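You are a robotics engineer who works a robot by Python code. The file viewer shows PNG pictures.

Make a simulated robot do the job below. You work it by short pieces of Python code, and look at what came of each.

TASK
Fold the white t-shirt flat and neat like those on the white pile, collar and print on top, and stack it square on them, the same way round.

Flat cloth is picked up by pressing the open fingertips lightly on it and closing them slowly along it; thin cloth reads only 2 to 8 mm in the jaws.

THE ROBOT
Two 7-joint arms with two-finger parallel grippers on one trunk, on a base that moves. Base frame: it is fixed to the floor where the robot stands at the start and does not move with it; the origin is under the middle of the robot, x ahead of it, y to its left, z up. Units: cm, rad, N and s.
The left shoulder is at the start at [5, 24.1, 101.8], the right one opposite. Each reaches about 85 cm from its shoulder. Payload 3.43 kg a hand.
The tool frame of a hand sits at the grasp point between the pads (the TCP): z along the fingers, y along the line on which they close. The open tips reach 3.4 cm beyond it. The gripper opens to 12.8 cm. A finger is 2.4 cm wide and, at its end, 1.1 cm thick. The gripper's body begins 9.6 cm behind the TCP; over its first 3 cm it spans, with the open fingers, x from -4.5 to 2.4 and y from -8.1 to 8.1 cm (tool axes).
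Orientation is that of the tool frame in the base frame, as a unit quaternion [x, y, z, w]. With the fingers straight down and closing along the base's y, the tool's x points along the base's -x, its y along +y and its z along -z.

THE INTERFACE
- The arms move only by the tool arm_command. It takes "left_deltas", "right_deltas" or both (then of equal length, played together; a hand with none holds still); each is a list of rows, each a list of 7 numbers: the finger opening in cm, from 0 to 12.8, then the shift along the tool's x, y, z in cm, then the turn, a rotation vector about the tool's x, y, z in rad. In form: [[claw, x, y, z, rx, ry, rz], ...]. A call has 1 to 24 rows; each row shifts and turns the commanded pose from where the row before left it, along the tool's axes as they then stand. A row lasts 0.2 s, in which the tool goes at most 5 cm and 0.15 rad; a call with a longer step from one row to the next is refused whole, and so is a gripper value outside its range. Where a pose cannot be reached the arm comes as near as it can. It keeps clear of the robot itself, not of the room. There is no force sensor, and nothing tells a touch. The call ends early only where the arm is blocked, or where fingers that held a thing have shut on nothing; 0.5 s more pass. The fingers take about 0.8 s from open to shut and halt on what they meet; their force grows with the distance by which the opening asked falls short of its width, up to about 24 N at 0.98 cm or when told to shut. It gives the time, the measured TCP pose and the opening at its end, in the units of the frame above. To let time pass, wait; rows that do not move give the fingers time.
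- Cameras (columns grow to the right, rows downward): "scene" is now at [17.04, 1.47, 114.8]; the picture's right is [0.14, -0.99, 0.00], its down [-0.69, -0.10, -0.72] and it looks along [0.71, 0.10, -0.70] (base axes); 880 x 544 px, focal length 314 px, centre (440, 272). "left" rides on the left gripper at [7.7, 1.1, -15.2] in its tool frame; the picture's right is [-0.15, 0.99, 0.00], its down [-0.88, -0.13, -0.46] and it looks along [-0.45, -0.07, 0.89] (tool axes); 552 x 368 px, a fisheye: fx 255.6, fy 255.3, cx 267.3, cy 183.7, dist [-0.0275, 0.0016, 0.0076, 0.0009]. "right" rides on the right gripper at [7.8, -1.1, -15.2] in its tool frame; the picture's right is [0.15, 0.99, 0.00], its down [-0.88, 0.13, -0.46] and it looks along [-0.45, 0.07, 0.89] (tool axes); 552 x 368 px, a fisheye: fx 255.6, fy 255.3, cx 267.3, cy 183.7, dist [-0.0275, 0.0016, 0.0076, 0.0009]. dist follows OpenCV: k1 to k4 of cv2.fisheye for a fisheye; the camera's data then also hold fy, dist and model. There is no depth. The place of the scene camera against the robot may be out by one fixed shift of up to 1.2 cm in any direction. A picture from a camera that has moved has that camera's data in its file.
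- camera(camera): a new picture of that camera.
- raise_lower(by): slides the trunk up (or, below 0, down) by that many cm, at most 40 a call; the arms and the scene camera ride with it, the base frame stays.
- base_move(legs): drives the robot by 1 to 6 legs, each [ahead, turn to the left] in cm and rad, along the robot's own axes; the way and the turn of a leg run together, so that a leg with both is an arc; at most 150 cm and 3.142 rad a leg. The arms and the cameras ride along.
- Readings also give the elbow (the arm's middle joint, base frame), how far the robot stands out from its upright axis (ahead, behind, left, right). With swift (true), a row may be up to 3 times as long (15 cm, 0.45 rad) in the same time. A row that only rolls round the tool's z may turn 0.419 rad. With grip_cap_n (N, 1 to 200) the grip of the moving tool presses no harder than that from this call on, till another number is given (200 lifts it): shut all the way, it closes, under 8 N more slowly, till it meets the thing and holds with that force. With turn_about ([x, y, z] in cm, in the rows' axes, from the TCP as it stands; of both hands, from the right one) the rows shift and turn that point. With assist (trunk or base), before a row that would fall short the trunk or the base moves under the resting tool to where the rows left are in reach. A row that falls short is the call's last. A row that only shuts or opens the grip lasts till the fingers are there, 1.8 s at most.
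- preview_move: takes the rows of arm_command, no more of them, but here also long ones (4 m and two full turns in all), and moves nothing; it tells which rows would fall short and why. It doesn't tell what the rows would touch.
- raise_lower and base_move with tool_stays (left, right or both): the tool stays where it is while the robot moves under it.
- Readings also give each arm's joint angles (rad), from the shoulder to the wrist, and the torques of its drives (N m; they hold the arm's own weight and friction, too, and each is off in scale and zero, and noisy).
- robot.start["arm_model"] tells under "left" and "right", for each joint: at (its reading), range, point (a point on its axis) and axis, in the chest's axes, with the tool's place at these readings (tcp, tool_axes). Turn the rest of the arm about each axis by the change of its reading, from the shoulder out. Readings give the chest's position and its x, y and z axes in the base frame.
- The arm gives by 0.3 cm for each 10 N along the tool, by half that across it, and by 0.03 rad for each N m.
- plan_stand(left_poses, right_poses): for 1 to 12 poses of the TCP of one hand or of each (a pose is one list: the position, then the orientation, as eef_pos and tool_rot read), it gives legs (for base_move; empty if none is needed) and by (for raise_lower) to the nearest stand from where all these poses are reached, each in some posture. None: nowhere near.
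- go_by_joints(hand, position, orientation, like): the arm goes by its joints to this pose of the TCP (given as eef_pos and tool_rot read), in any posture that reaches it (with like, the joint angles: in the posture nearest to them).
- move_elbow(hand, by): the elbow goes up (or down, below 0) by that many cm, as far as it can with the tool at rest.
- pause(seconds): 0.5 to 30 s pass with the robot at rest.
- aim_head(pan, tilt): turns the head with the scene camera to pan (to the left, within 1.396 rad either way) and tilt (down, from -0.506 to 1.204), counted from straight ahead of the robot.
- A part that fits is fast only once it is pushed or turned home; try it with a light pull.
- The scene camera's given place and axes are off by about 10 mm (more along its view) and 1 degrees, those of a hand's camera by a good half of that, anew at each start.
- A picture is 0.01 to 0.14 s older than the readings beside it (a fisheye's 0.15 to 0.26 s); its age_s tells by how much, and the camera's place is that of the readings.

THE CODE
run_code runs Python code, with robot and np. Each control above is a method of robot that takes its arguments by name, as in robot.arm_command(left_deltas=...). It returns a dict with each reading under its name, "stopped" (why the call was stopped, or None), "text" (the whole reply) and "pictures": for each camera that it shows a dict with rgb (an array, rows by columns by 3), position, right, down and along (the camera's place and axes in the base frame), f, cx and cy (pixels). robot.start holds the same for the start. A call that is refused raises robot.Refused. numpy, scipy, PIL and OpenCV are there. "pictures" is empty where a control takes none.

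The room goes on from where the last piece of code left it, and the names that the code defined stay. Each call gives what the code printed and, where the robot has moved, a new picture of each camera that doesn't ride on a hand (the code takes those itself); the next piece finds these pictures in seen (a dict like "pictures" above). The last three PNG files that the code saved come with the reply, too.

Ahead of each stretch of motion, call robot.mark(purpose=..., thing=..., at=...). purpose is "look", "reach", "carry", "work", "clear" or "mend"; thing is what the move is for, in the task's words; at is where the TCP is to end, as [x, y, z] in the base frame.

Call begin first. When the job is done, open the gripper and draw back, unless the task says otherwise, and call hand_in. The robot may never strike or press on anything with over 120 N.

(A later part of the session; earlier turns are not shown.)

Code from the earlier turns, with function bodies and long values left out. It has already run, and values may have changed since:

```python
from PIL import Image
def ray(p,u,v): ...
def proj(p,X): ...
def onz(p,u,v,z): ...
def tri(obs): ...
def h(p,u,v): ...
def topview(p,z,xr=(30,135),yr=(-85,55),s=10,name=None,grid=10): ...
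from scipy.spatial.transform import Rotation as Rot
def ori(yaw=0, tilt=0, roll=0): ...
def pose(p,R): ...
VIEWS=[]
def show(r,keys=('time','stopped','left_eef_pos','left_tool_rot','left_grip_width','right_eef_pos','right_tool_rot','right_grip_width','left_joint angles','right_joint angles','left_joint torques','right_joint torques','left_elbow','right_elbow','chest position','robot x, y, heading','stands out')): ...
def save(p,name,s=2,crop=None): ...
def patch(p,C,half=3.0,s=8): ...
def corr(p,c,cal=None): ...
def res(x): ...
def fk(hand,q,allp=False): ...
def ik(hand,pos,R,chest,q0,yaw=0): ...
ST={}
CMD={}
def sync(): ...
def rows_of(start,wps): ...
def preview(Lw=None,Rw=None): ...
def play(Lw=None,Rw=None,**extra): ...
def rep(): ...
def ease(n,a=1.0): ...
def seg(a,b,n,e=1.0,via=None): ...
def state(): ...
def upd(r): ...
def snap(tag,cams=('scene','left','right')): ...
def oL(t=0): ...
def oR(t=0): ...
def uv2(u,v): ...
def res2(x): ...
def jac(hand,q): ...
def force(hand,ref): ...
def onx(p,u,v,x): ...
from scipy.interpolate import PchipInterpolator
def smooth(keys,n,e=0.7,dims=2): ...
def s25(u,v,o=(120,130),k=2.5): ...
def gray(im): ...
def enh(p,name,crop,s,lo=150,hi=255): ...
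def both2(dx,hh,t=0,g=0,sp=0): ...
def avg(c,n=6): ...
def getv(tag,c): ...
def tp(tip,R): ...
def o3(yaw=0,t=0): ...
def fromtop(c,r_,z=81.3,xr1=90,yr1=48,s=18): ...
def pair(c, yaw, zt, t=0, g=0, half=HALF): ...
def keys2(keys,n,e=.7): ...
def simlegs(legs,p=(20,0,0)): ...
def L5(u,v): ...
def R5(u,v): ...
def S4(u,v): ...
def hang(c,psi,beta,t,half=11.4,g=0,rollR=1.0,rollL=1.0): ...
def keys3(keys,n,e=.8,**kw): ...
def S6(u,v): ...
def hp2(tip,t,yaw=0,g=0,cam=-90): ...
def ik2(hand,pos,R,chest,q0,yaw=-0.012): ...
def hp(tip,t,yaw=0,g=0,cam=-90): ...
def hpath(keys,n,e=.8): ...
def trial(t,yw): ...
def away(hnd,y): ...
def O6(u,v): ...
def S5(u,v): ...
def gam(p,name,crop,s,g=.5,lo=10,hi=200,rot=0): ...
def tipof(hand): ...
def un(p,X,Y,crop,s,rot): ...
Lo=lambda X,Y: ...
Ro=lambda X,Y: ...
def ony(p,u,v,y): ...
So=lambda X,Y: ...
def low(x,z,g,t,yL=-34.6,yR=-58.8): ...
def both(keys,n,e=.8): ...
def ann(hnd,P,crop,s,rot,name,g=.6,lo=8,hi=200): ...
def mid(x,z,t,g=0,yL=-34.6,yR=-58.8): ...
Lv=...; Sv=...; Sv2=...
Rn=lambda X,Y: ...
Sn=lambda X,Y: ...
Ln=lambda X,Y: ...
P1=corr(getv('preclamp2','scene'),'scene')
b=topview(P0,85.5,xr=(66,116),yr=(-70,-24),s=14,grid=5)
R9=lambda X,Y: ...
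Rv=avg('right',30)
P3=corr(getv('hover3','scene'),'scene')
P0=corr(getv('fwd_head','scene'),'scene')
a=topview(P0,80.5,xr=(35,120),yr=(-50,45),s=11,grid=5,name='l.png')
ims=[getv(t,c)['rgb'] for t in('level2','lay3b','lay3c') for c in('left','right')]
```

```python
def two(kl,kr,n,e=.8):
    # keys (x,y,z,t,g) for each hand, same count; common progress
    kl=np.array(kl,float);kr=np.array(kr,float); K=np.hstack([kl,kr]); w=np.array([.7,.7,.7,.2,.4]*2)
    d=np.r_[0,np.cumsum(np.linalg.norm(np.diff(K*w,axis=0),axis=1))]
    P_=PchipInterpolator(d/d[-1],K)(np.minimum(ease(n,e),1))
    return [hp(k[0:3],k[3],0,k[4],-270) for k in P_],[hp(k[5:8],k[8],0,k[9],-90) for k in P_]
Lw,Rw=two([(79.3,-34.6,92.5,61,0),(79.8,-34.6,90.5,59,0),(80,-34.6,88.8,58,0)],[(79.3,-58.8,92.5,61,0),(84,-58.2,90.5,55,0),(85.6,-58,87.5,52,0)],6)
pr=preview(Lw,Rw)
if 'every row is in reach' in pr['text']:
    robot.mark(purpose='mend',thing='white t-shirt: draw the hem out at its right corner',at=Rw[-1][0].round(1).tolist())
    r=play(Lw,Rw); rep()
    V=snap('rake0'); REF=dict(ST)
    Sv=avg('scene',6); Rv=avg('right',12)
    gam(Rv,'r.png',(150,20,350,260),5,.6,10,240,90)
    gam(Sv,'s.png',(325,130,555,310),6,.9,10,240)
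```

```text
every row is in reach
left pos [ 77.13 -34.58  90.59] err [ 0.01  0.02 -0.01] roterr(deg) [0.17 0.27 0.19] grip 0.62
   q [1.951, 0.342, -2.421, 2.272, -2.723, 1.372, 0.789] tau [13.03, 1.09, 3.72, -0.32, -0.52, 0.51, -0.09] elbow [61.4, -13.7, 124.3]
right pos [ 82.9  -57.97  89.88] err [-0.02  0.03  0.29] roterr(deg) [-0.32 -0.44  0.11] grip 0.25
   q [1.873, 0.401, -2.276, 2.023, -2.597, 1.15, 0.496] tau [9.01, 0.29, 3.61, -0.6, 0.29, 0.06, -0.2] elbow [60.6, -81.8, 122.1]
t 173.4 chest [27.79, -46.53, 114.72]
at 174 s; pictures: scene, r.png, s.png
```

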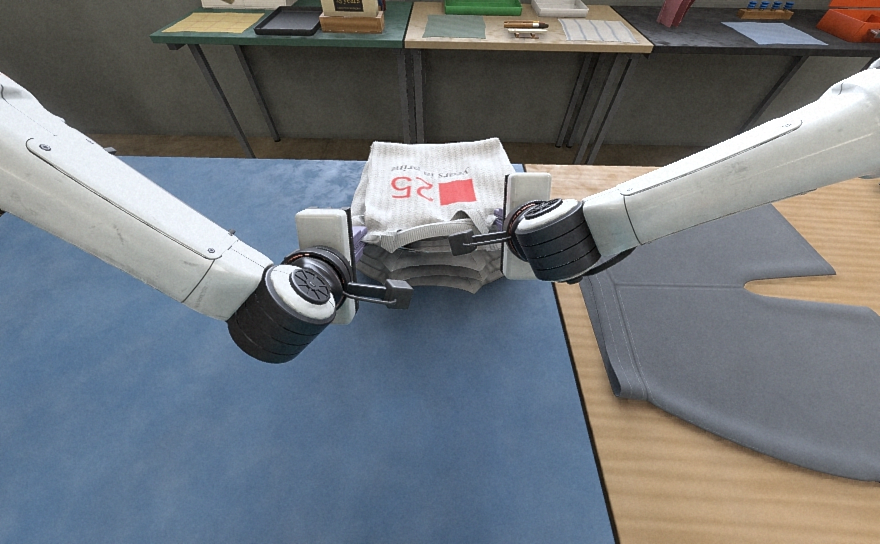

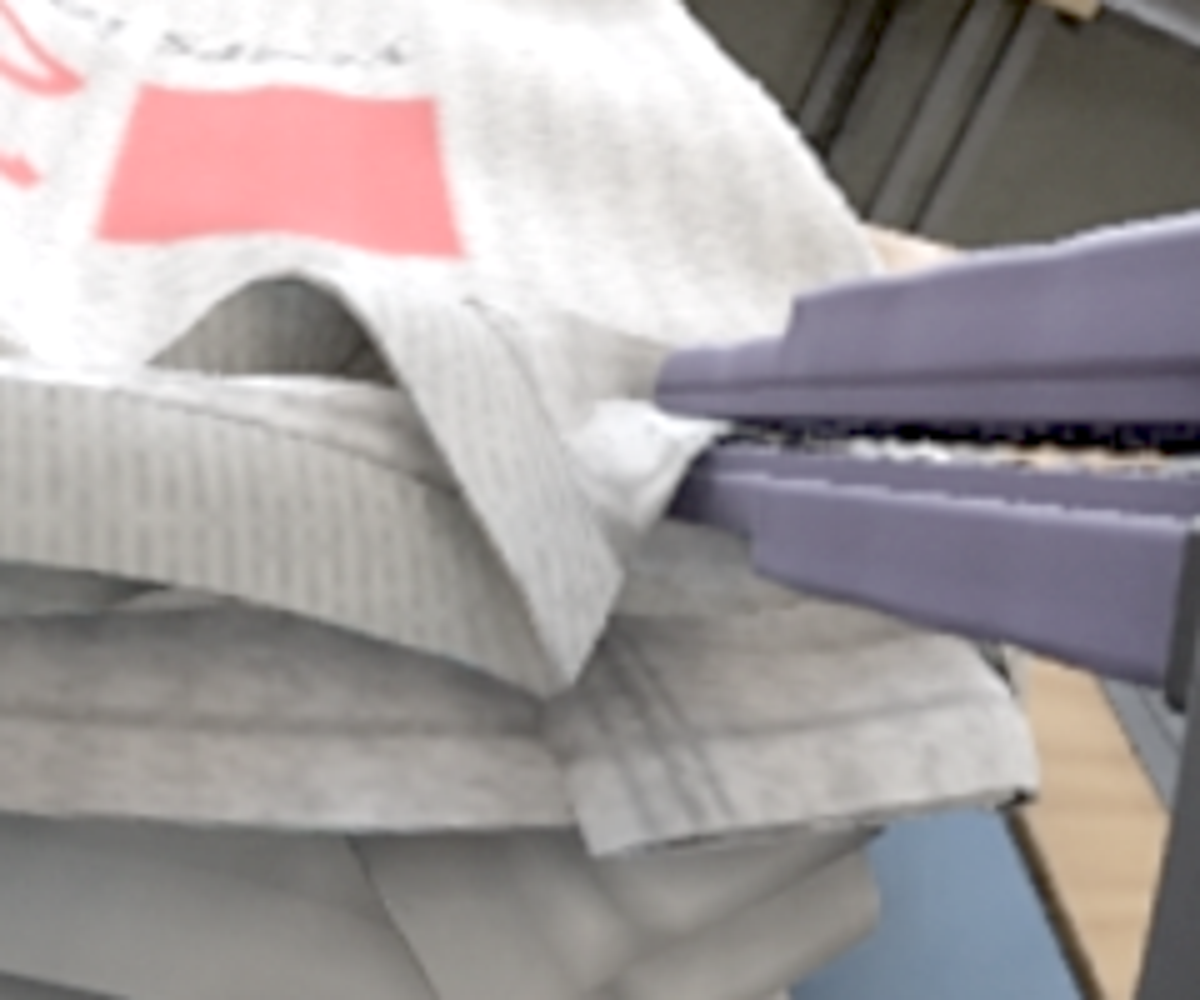

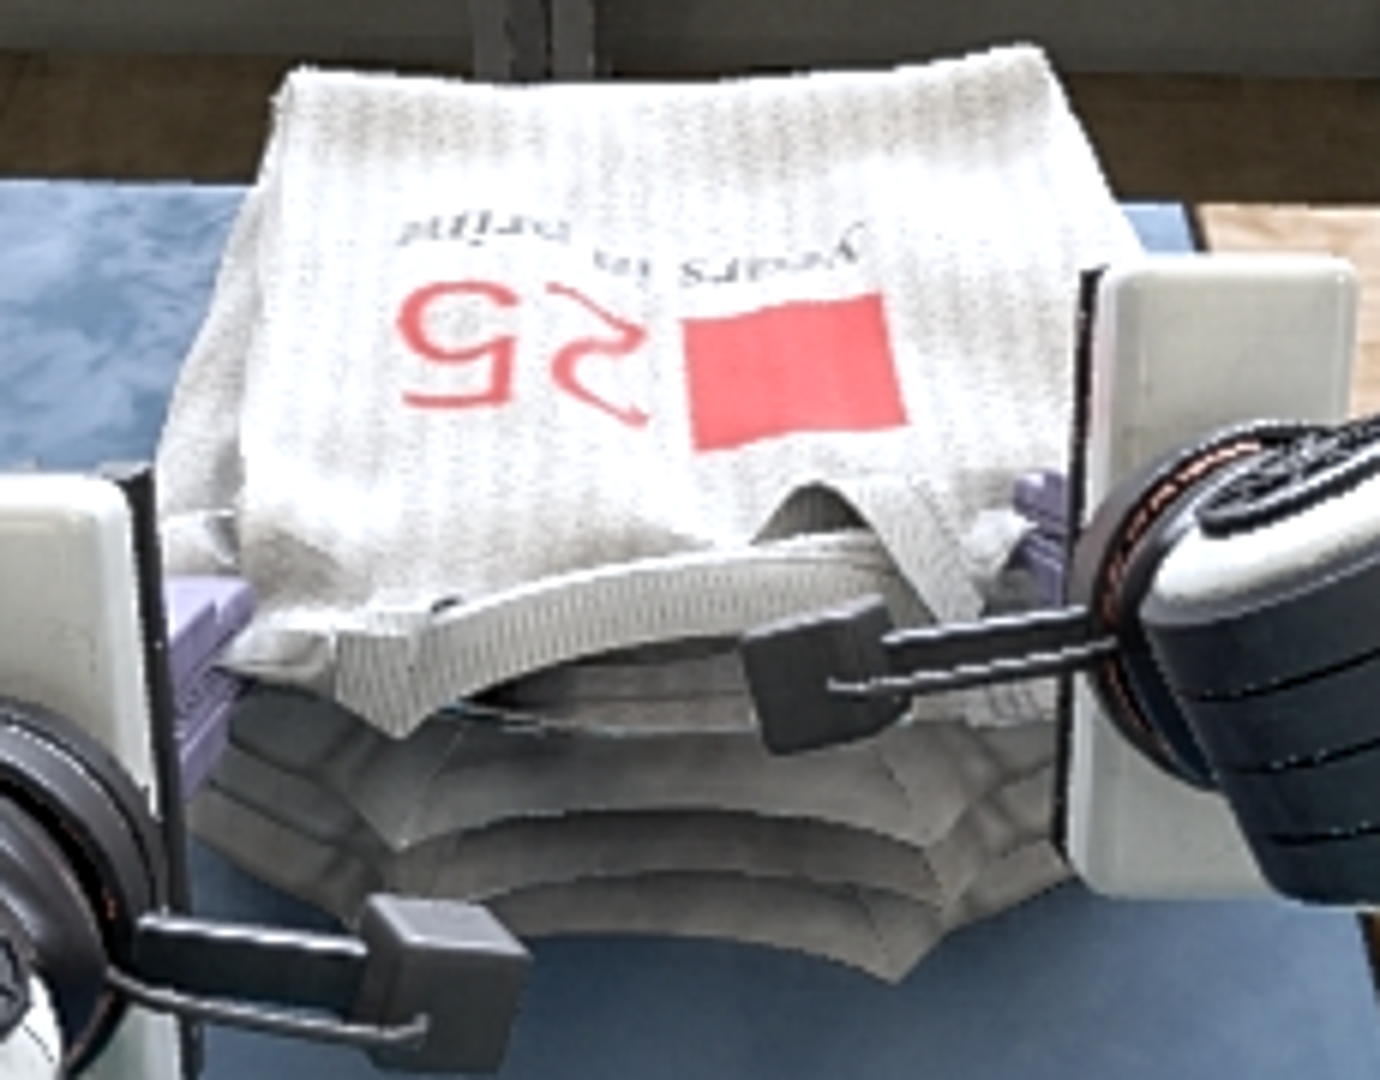

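```python
Rv=avg('right',20); Lv=avg('left',20); Sv=avg('scene',12)
gam(Rv,'r.png',(170,0,280,240),6,.8,20,170,90)
gam(Lv,'l.png',(255,0,365,220),6,.8,15,170,-90)
gam(Sv,'s.png',(380,215,510,275),10,.8,15,200)
R6=lambda X,Y:un(Rv,X,Y,(150,20,350,260),5,90)
for q in [(620,615),(790,612),(0,612),(140,592),(230,600),(590,856),(1030,795),(0,812),(570,825)]:
    print(q,onz(*R6(*q),86.3).round(1),onz(*R6(*q),85.3).round(1))
print('pile tips scene',onz(Sv,325+893/6-.5,130+983/6-.5,80.4).round(1), onz(*un(Sv2,893,563,(325,200,555,330),6,0),80.4).round(1))
```

```text
(620, 615) [ 83.1 -56.4  86.3] [ 84.1 -56.9  85.3]
(790, 612) [ 83.5 -59.3  86.3] [ 84.6 -60.1  85.3]
(0, 612) [ 81.5 -47.7  86.3] [ 82.4 -47.5  85.3]
(140, 592) [ 82.3 -49.5  86.3] [ 83.2 -49.5  85.3]
(230, 600) [ 82.4 -50.8  86.3] [ 83.4 -50.8  85.3]
(590, 856) [ 78.8 -55.2  86.3] [ 79.5 -55.6  85.3]
(1030, 795) [ 79.9 -62.4  86.3] [ 80.7 -63.3  85.3]
(0, 812) [ 78.6 -48.2  86.3] [ 79.3 -48.   85.3]
(570, 825) [ 79.2 -55.   86.3] [ 80.  -55.4  85.3]
pile tips scene [ 74.3 -53.3  80.4] [ 74.3 -53.3  80.4]
at 174 s; pictures: r.png, l.png, s.png
```

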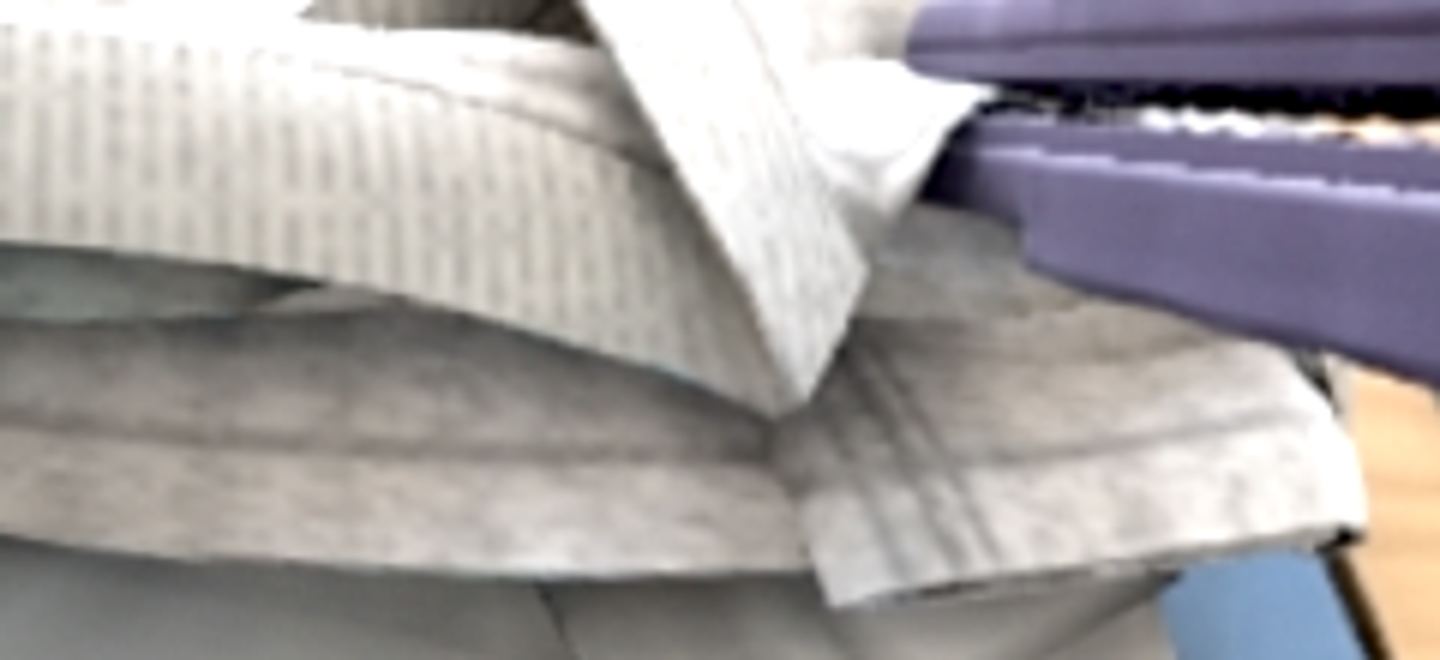

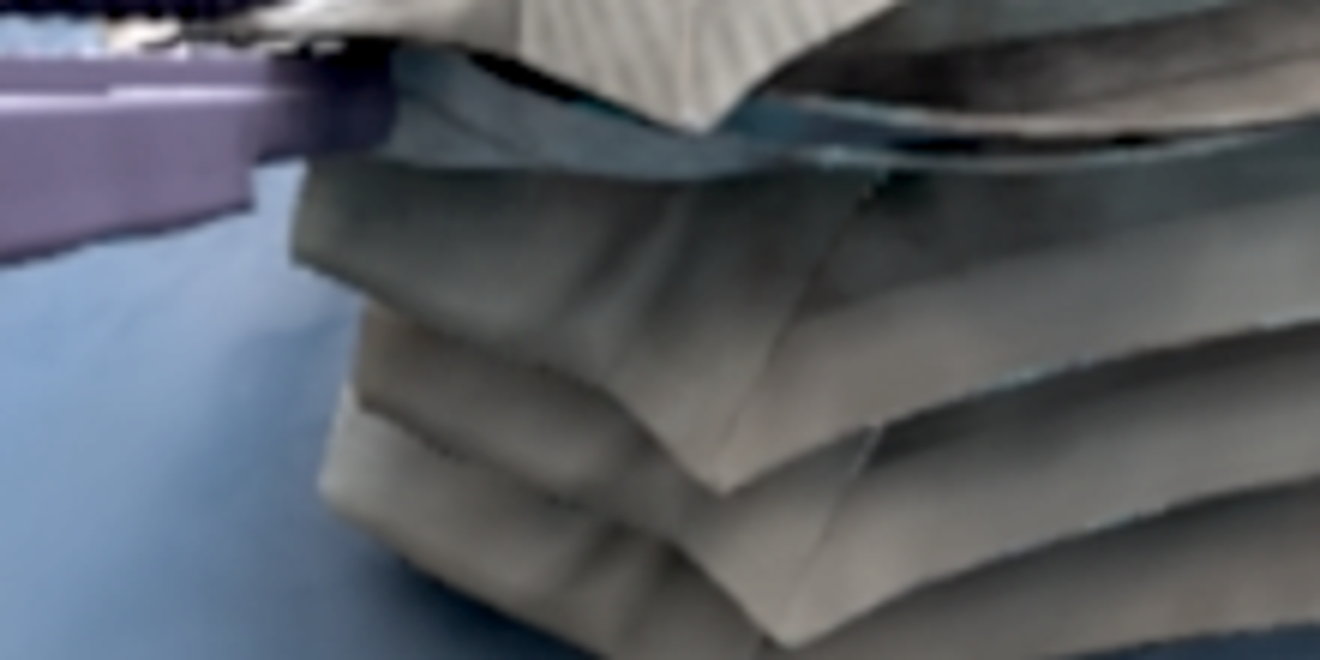

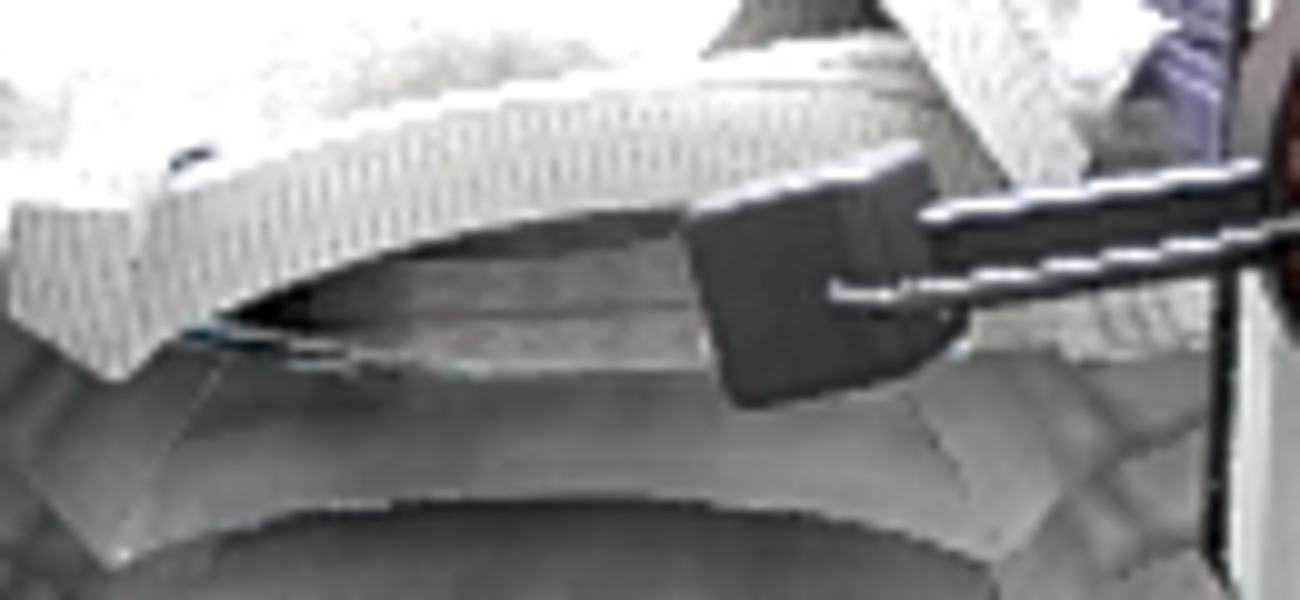

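```python
Rw=seg(CMD['right'],hp((86.2,-54.5,87.6),52,0,0,-90),5,.8)
pr=preview(None,Rw)
if 'every row is in reach' in pr['text']:
    robot.mark(purpose='mend',thing='white t-shirt: tuck the right sleeve back in',at=Rw[-1][0].round(1).tolist())
    r=play(None,Rw); rep()
    V=snap('tuck1'); Rv3,Sv3,Lv3=Rv,Sv,Lv
    Sv=avg('scene',6); Rv=avg('right',12); Lv=avg('left',8)
    gam(Rv,'r.png',(130,20,330,300),5,.7,10,240,90)
    gam(Sv,'s.png',(325,130,555,310),6,.9,10,240)
```

```text
every row is in reach
left pos [ 77.1  -34.59  90.63] err [-0.02  0.01  0.03] roterr(deg) [0.17 0.41 0.19] grip 0.62
   q [1.953, 0.344, -2.421, 2.274, -2.721, 1.372, 0.789] tau [13.47, 0.44, 2.92, 0.03, -0.65, 0.65, -0.05] elbow [61.4, -13.7, 124.4]
right pos [ 83.65 -54.72  89.87] err [ 0.13 -0.22  0.18] roterr(deg) [-0.73 -0.55 -0.36] grip 0.25
   q [1.841, 0.3, -2.225, 1.939, -2.536, 1.183, 0.483] tau [8.17, -1.78, 5.41, 0.2, -0.12, -0.83, -0.04] elbow [61.7, -78.8, 121.6]
t 174.9 chest [27.81, -46.56, 114.71]
at 175 s; pictures: scene, r.png, s.png
```

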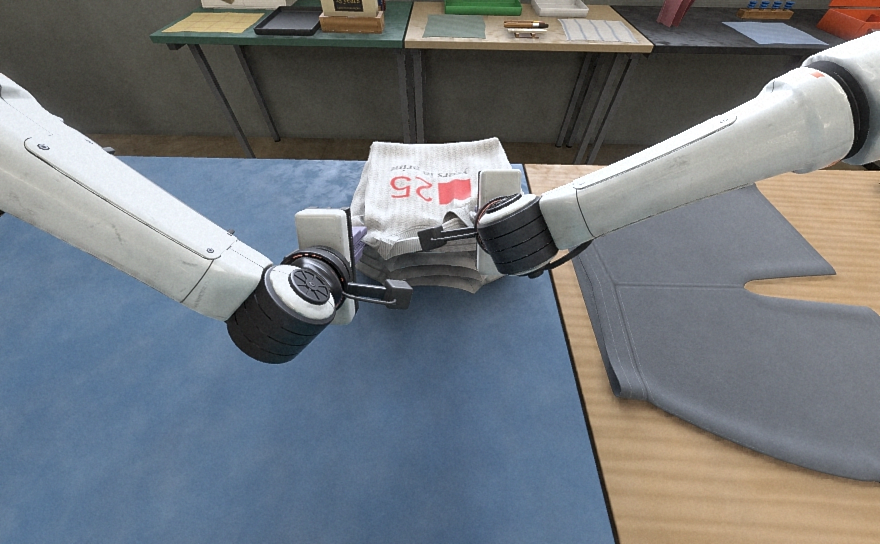

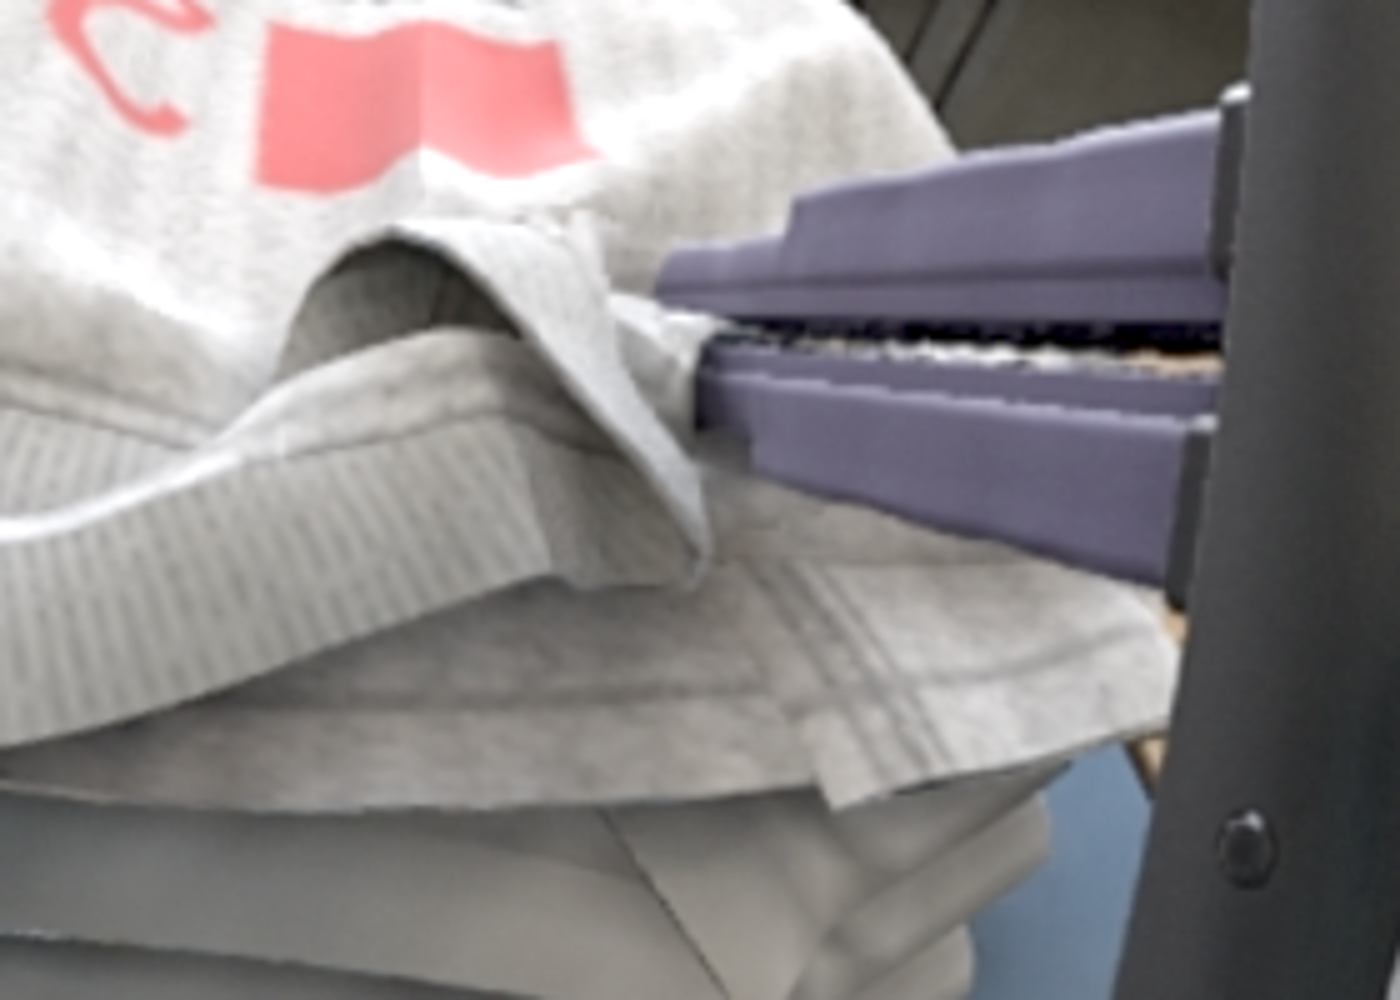

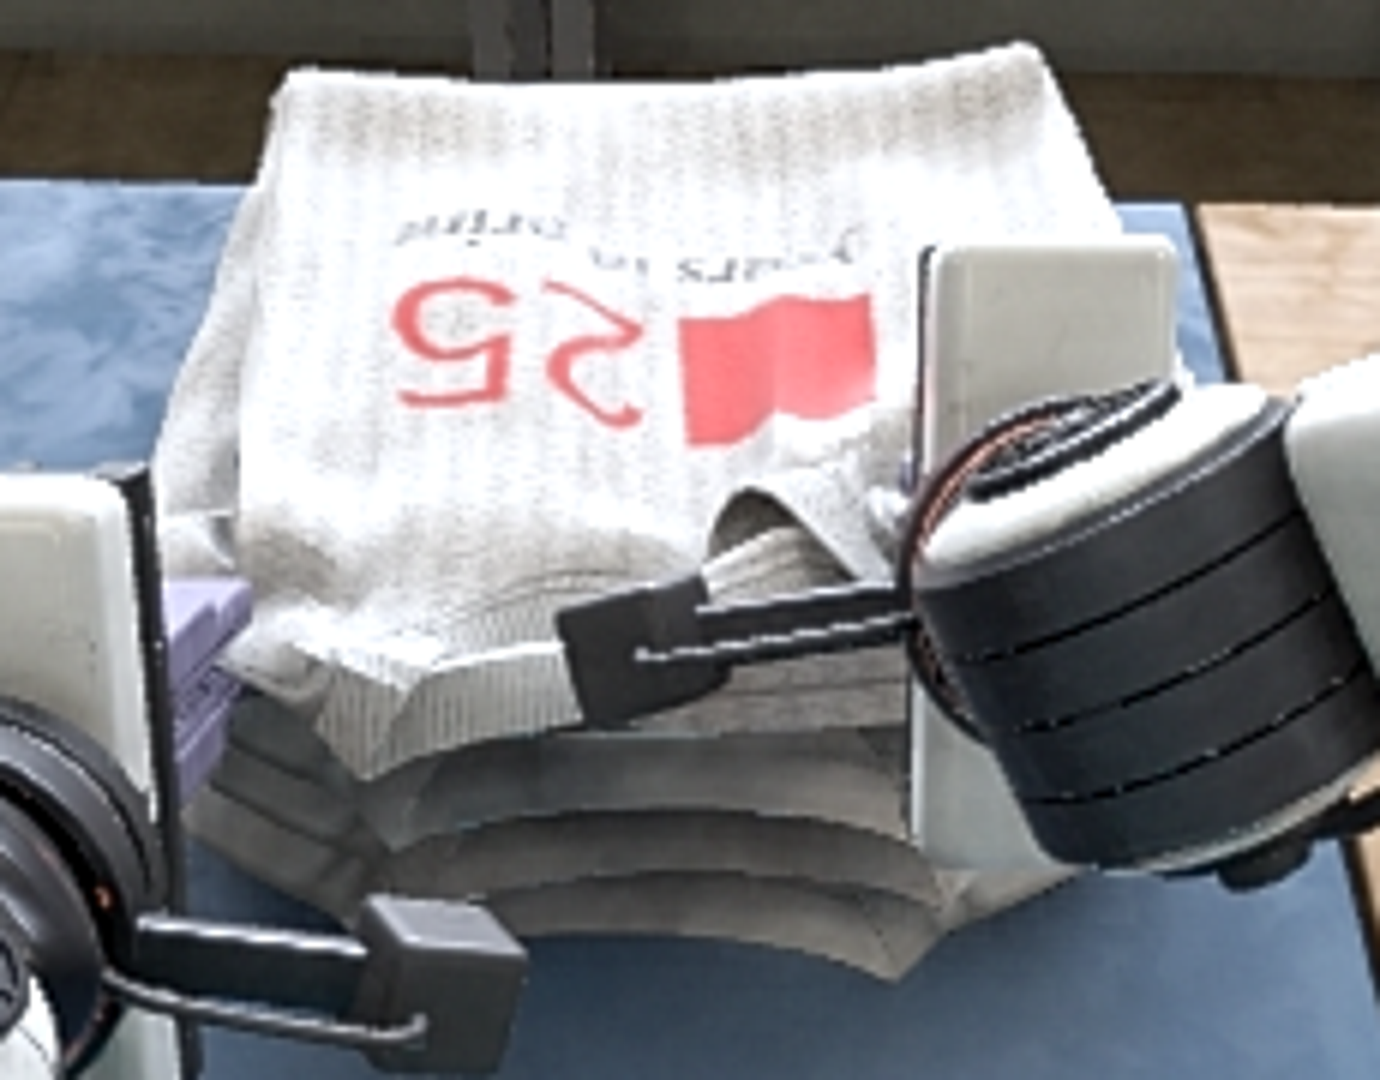

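```python
Rv=avg('right',24)
def tv(p,z,xr,yr,s,lo=20,hi=190,g=.9,grid=2):
    q=dict(p); q['rgb']=(np.clip((p['rgb'].astype(np.float32)-lo)/(hi-lo),0,1)**g*255).astype(np.uint8)
    return topview(q,z,xr=xr,yr=yr,s=s,grid=grid)
a=tv(Rv3,86.3,(76,88),(-67,-44),55,grid=4); b=tv(Rv,86.3,(76,88),(-67,-44),55,grid=4)
Image.fromarray(np.vstack([a,b])).save('r.png')
gam(Rv,'l.png',(195,90,260,260),9,1,50,170,90)
print(force('right',V['st']) , force('right',VIEWS[-3]['st']))
```

```text
Traceback (most recent call last):
  File "code79", line 8, in <module>
    print(force('right',V['st']) , force('right',VIEWS[-3]['st']))
                        ~^^^^^^
KeyError: 'st'
at 175 s; pictures: r.png, l.png
```

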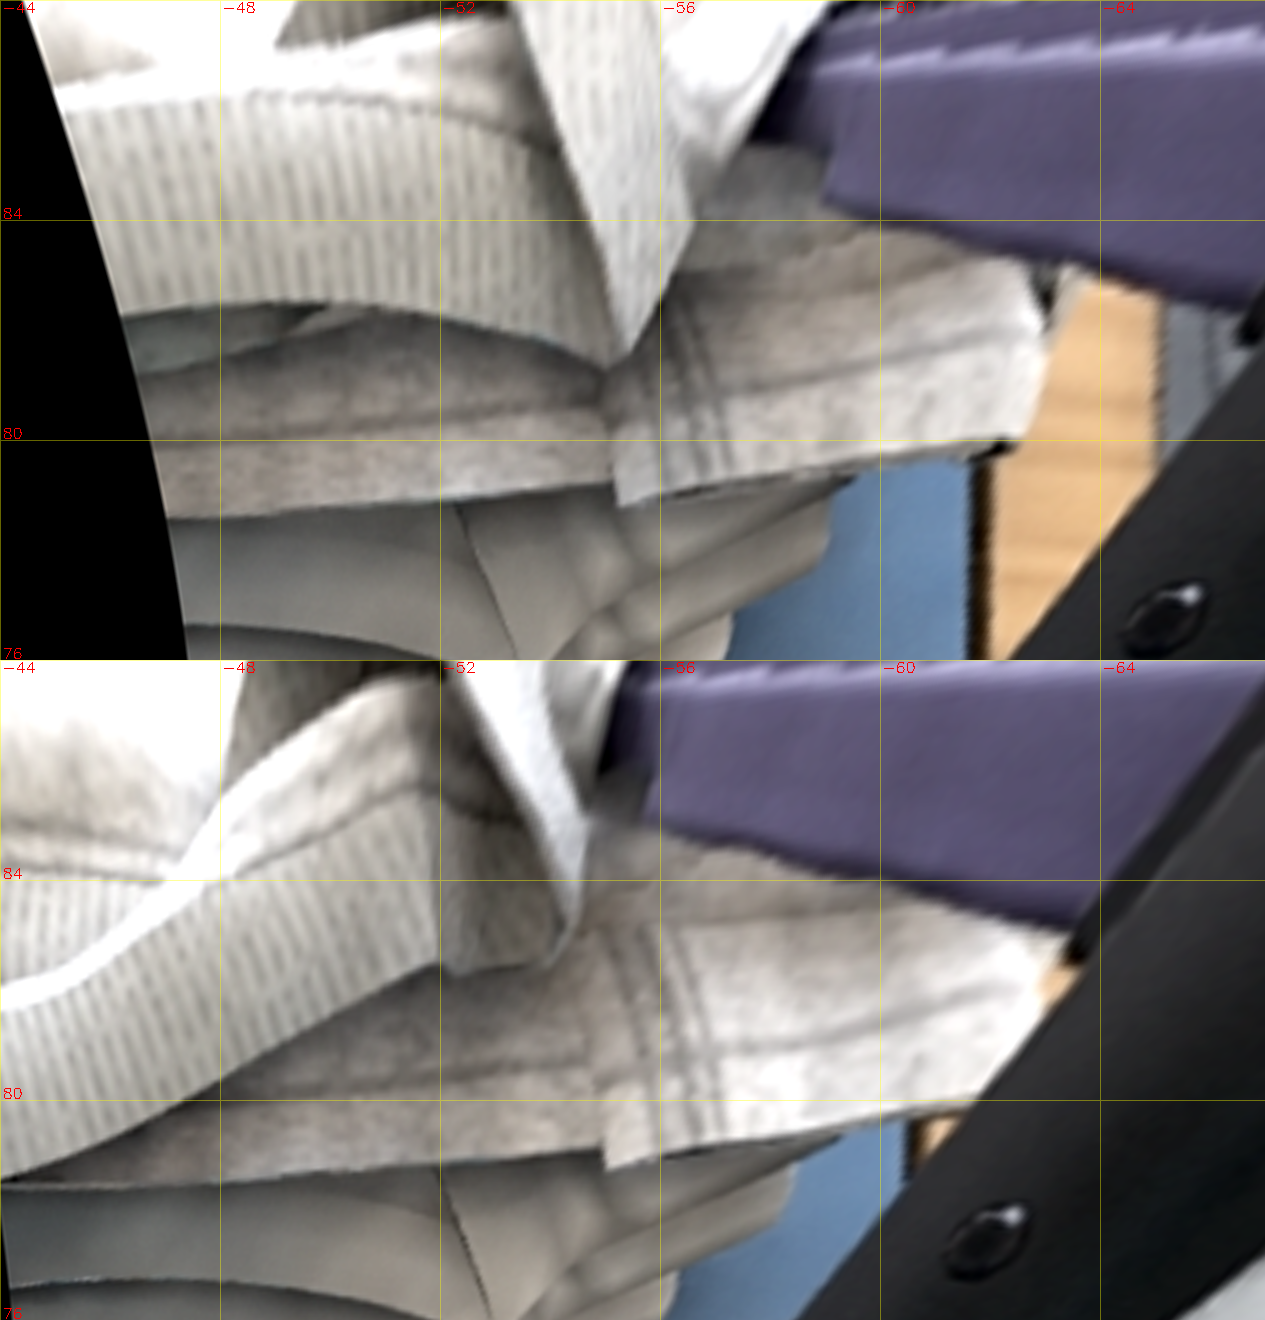

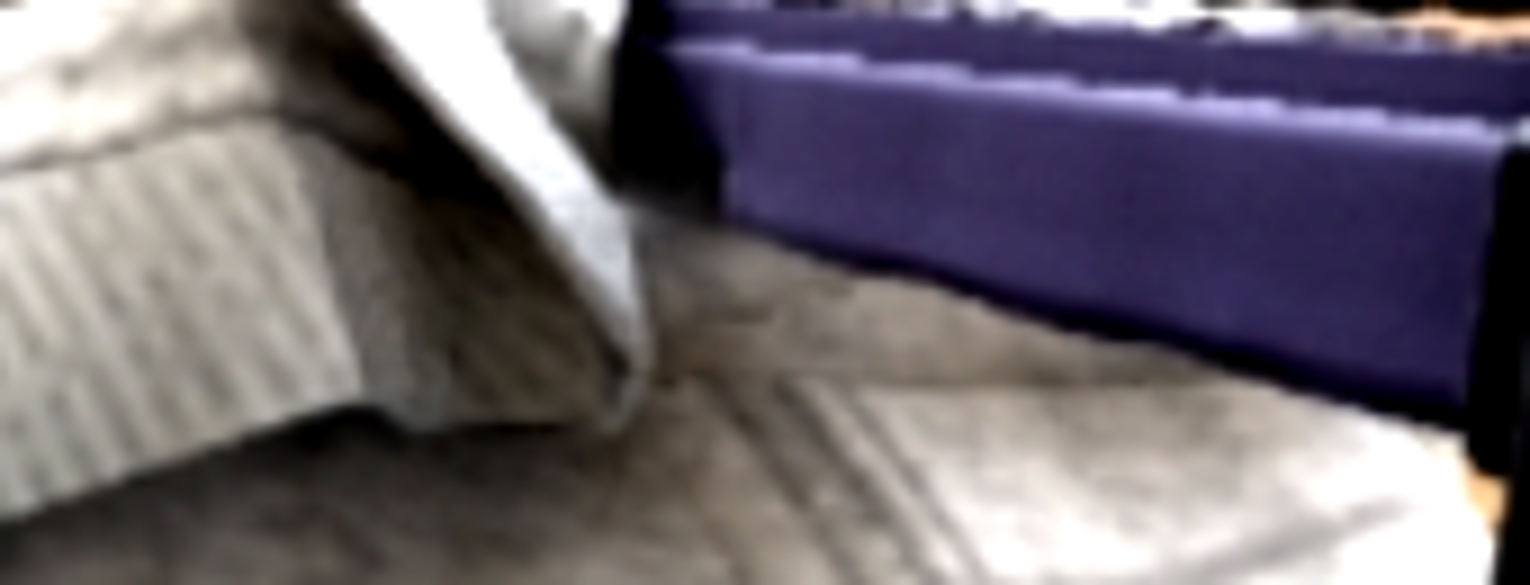

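```python
Rw=seg(CMD['right'],hp((87.2,-51.3,87.55),52,0,0,-90),4,.8)
Rw+=hpath([(87.2,-51.3,87.55,52,0,0,-90),(86.9,-51.8,89.6,52,0,0,-90),(84,-55.5,91,54,0,0,-90),(80.3,-58.6,90.3,58,0,0,-90)],7)
pr=preview(None,Rw)
if 'every row is in reach' in pr['text']:
    robot.mark(purpose='mend',thing='white t-shirt: tuck the right sleeve back in',at=Rw[-1][0].round(1).tolist())
    r=play(None,Rw); rep()
    V=snap('tuck2'); Rv4,Sv4,Lv4=Rv,Sv,Lv
    Sv=avg('scene',6); Rv=avg('right',16); Lv=avg('left',8)
    gam(Rv,'r.png',(130,0,330,260),5,.6,10,240,90)
    gam(Sv,'s.png',(325,130,555,310),6,.9,10,240)
```

```text
every row is in reach
left pos [ 77.13 -34.58  90.61] err [0.01 0.02 0.01] roterr(deg) [0.21 0.45 0.12] grip 0.62
   q [1.957, 0.346, -2.419, 2.276, -2.719, 1.372, 0.787] tau [12.93, 0.5, 3.27, 0.34, -0.61, 0.66, -0.07] elbow [61.3, -13.6, 124.3]
right pos [ 77.5  -58.66  92.05] err [ 0.08 -0.06 -0.05] roterr(deg) [-0.39  0.34 -0.31] grip 0.25
   q [1.899, 0.421, -2.293, 2.264, -2.709, 1.388, 0.632] tau [9.59, 0.08, 4.67, 0.08, -0.63, 0.57, -0.1] elbow [60.2, -82.4, 122.7]
t 178.3 chest [27.86, -46.55, 114.6]
at 178 s; pictures: scene, r.png, s.png
```

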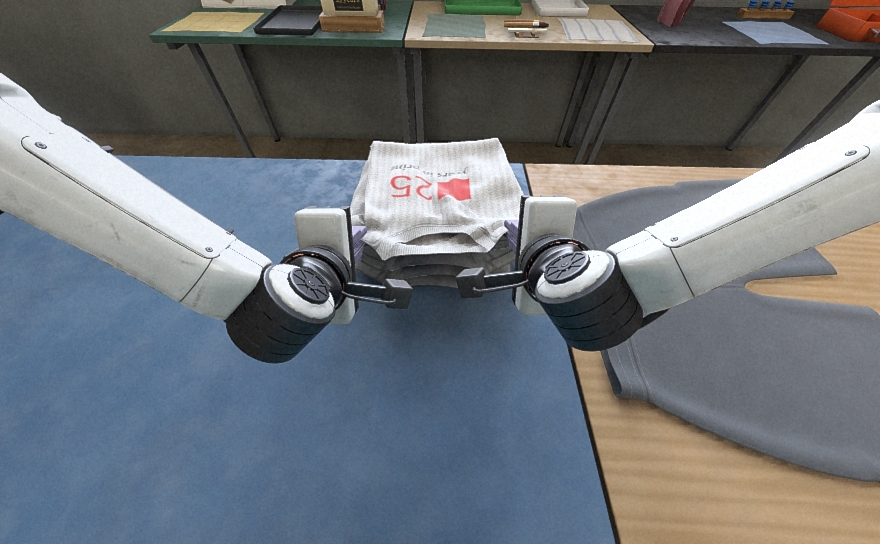

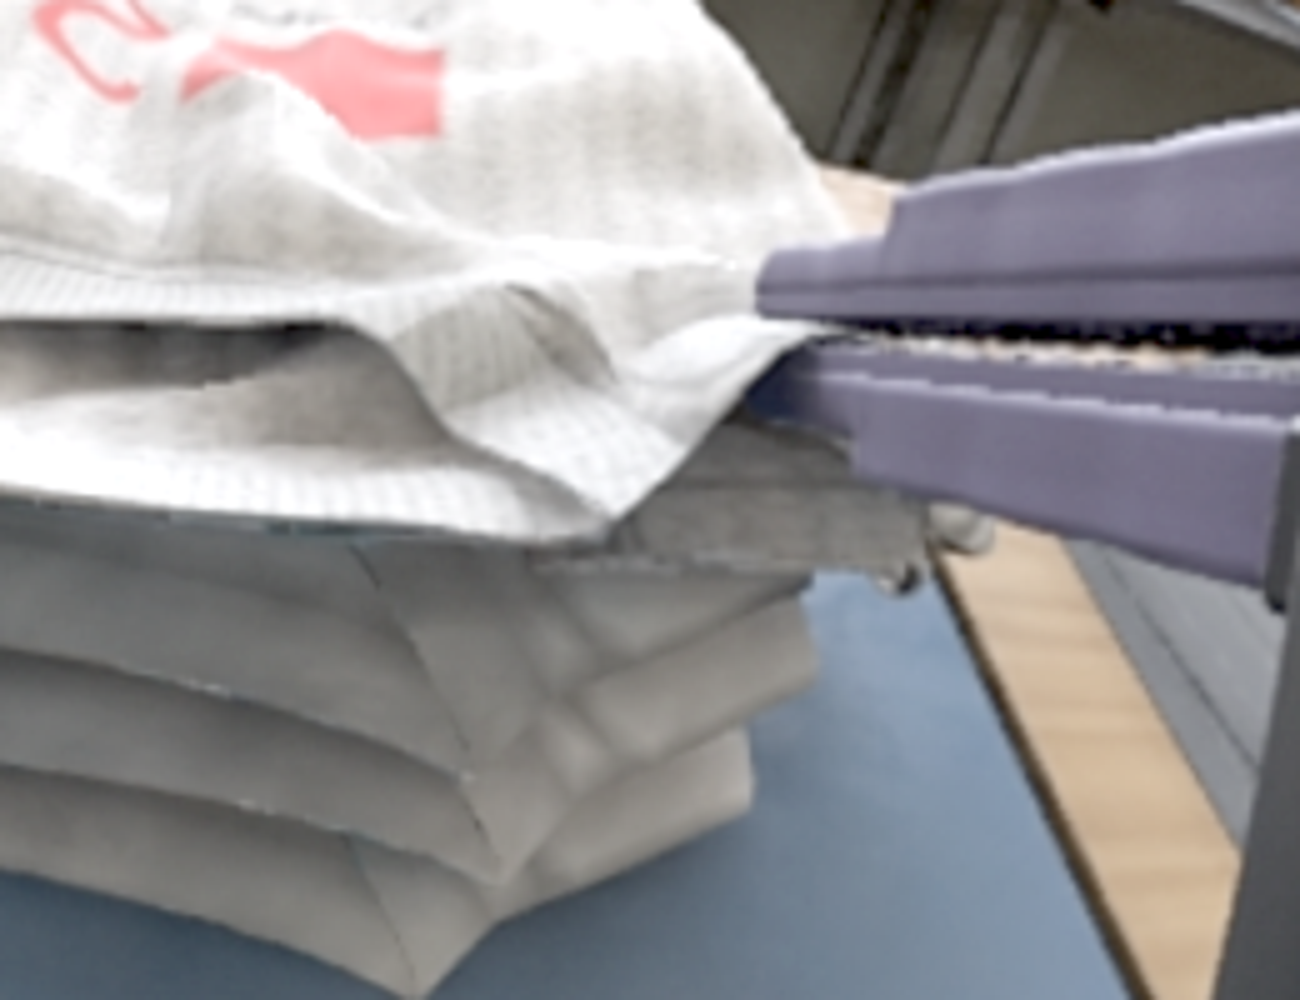

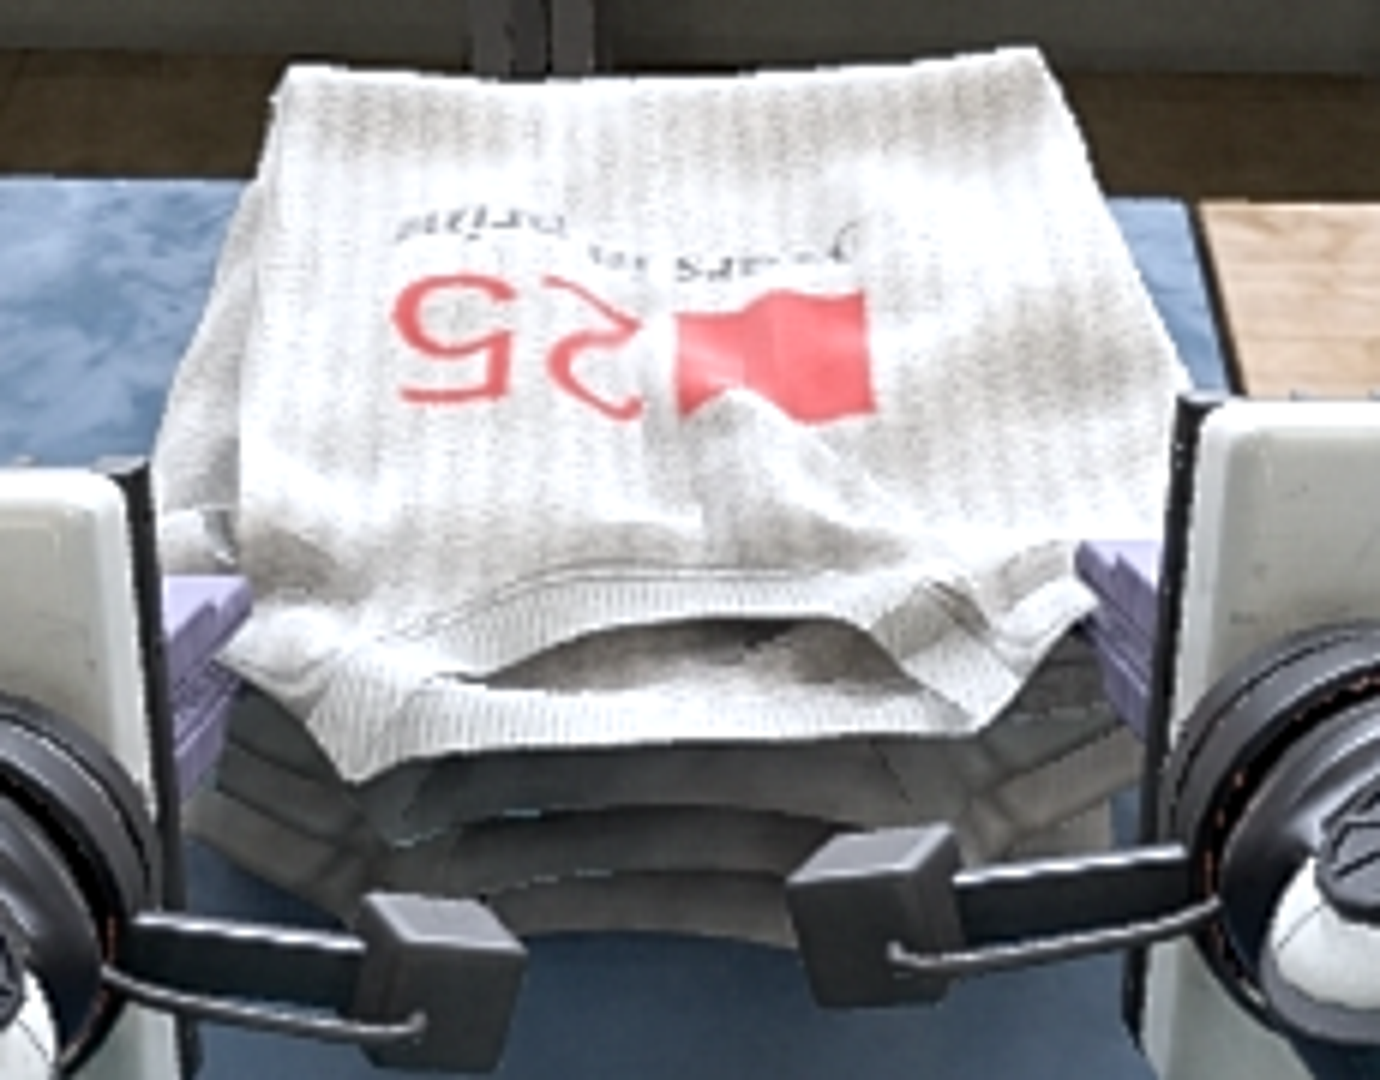

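```python
ims=[topview(corr(getv(t,'scene'),'scene'),86.5,xr=(74,114),yr=(-68,-48),s=20,grid=2) for t in('preclamp2','clamp','clamp_lift')]+[topview(Sv,86.5,xr=(74,114),yr=(-68,-48),s=20,grid=2)]
Image.fromarray(np.hstack(ims)).save('s.png')
Rv=avg('right',24)
gam(Rv,'r.png',(200,110,270,220),12,.8,15,170,90)
R5=lambda X,Y:un(Rv,X,Y,(130,0,330,260),5,90)
for q in[(992,535),(965,555),(905,592),(925,560)]:
    print(q,[onz(*R5(*q),z).round(1).tolist() for z in(83.5,85,86.5,88)])
```

```text
(992, 535) [[84.4, -66.8, 83.5], [82.5, -65.3, 85.0], [80.6, -63.8, 86.5], [78.7, -62.3, 88.0]]
(965, 555) [[83.6, -65.7, 83.5], [81.8, -64.3, 85.0], [80.0, -62.9, 86.5], [78.2, -61.5, 88.0]]
(905, 592) [[82.2, -63.7, 83.5], [80.5, -62.5, 85.0], [78.8, -61.3, 86.5], [77.2, -60.0, 88.0]]
(925, 560) [[83.3, -64.6, 83.5], [81.5, -63.3, 85.0], [79.7, -62.0, 86.5], [78.0, -60.7, 88.0]]
at 178 s; pictures: s.png, r.png
```

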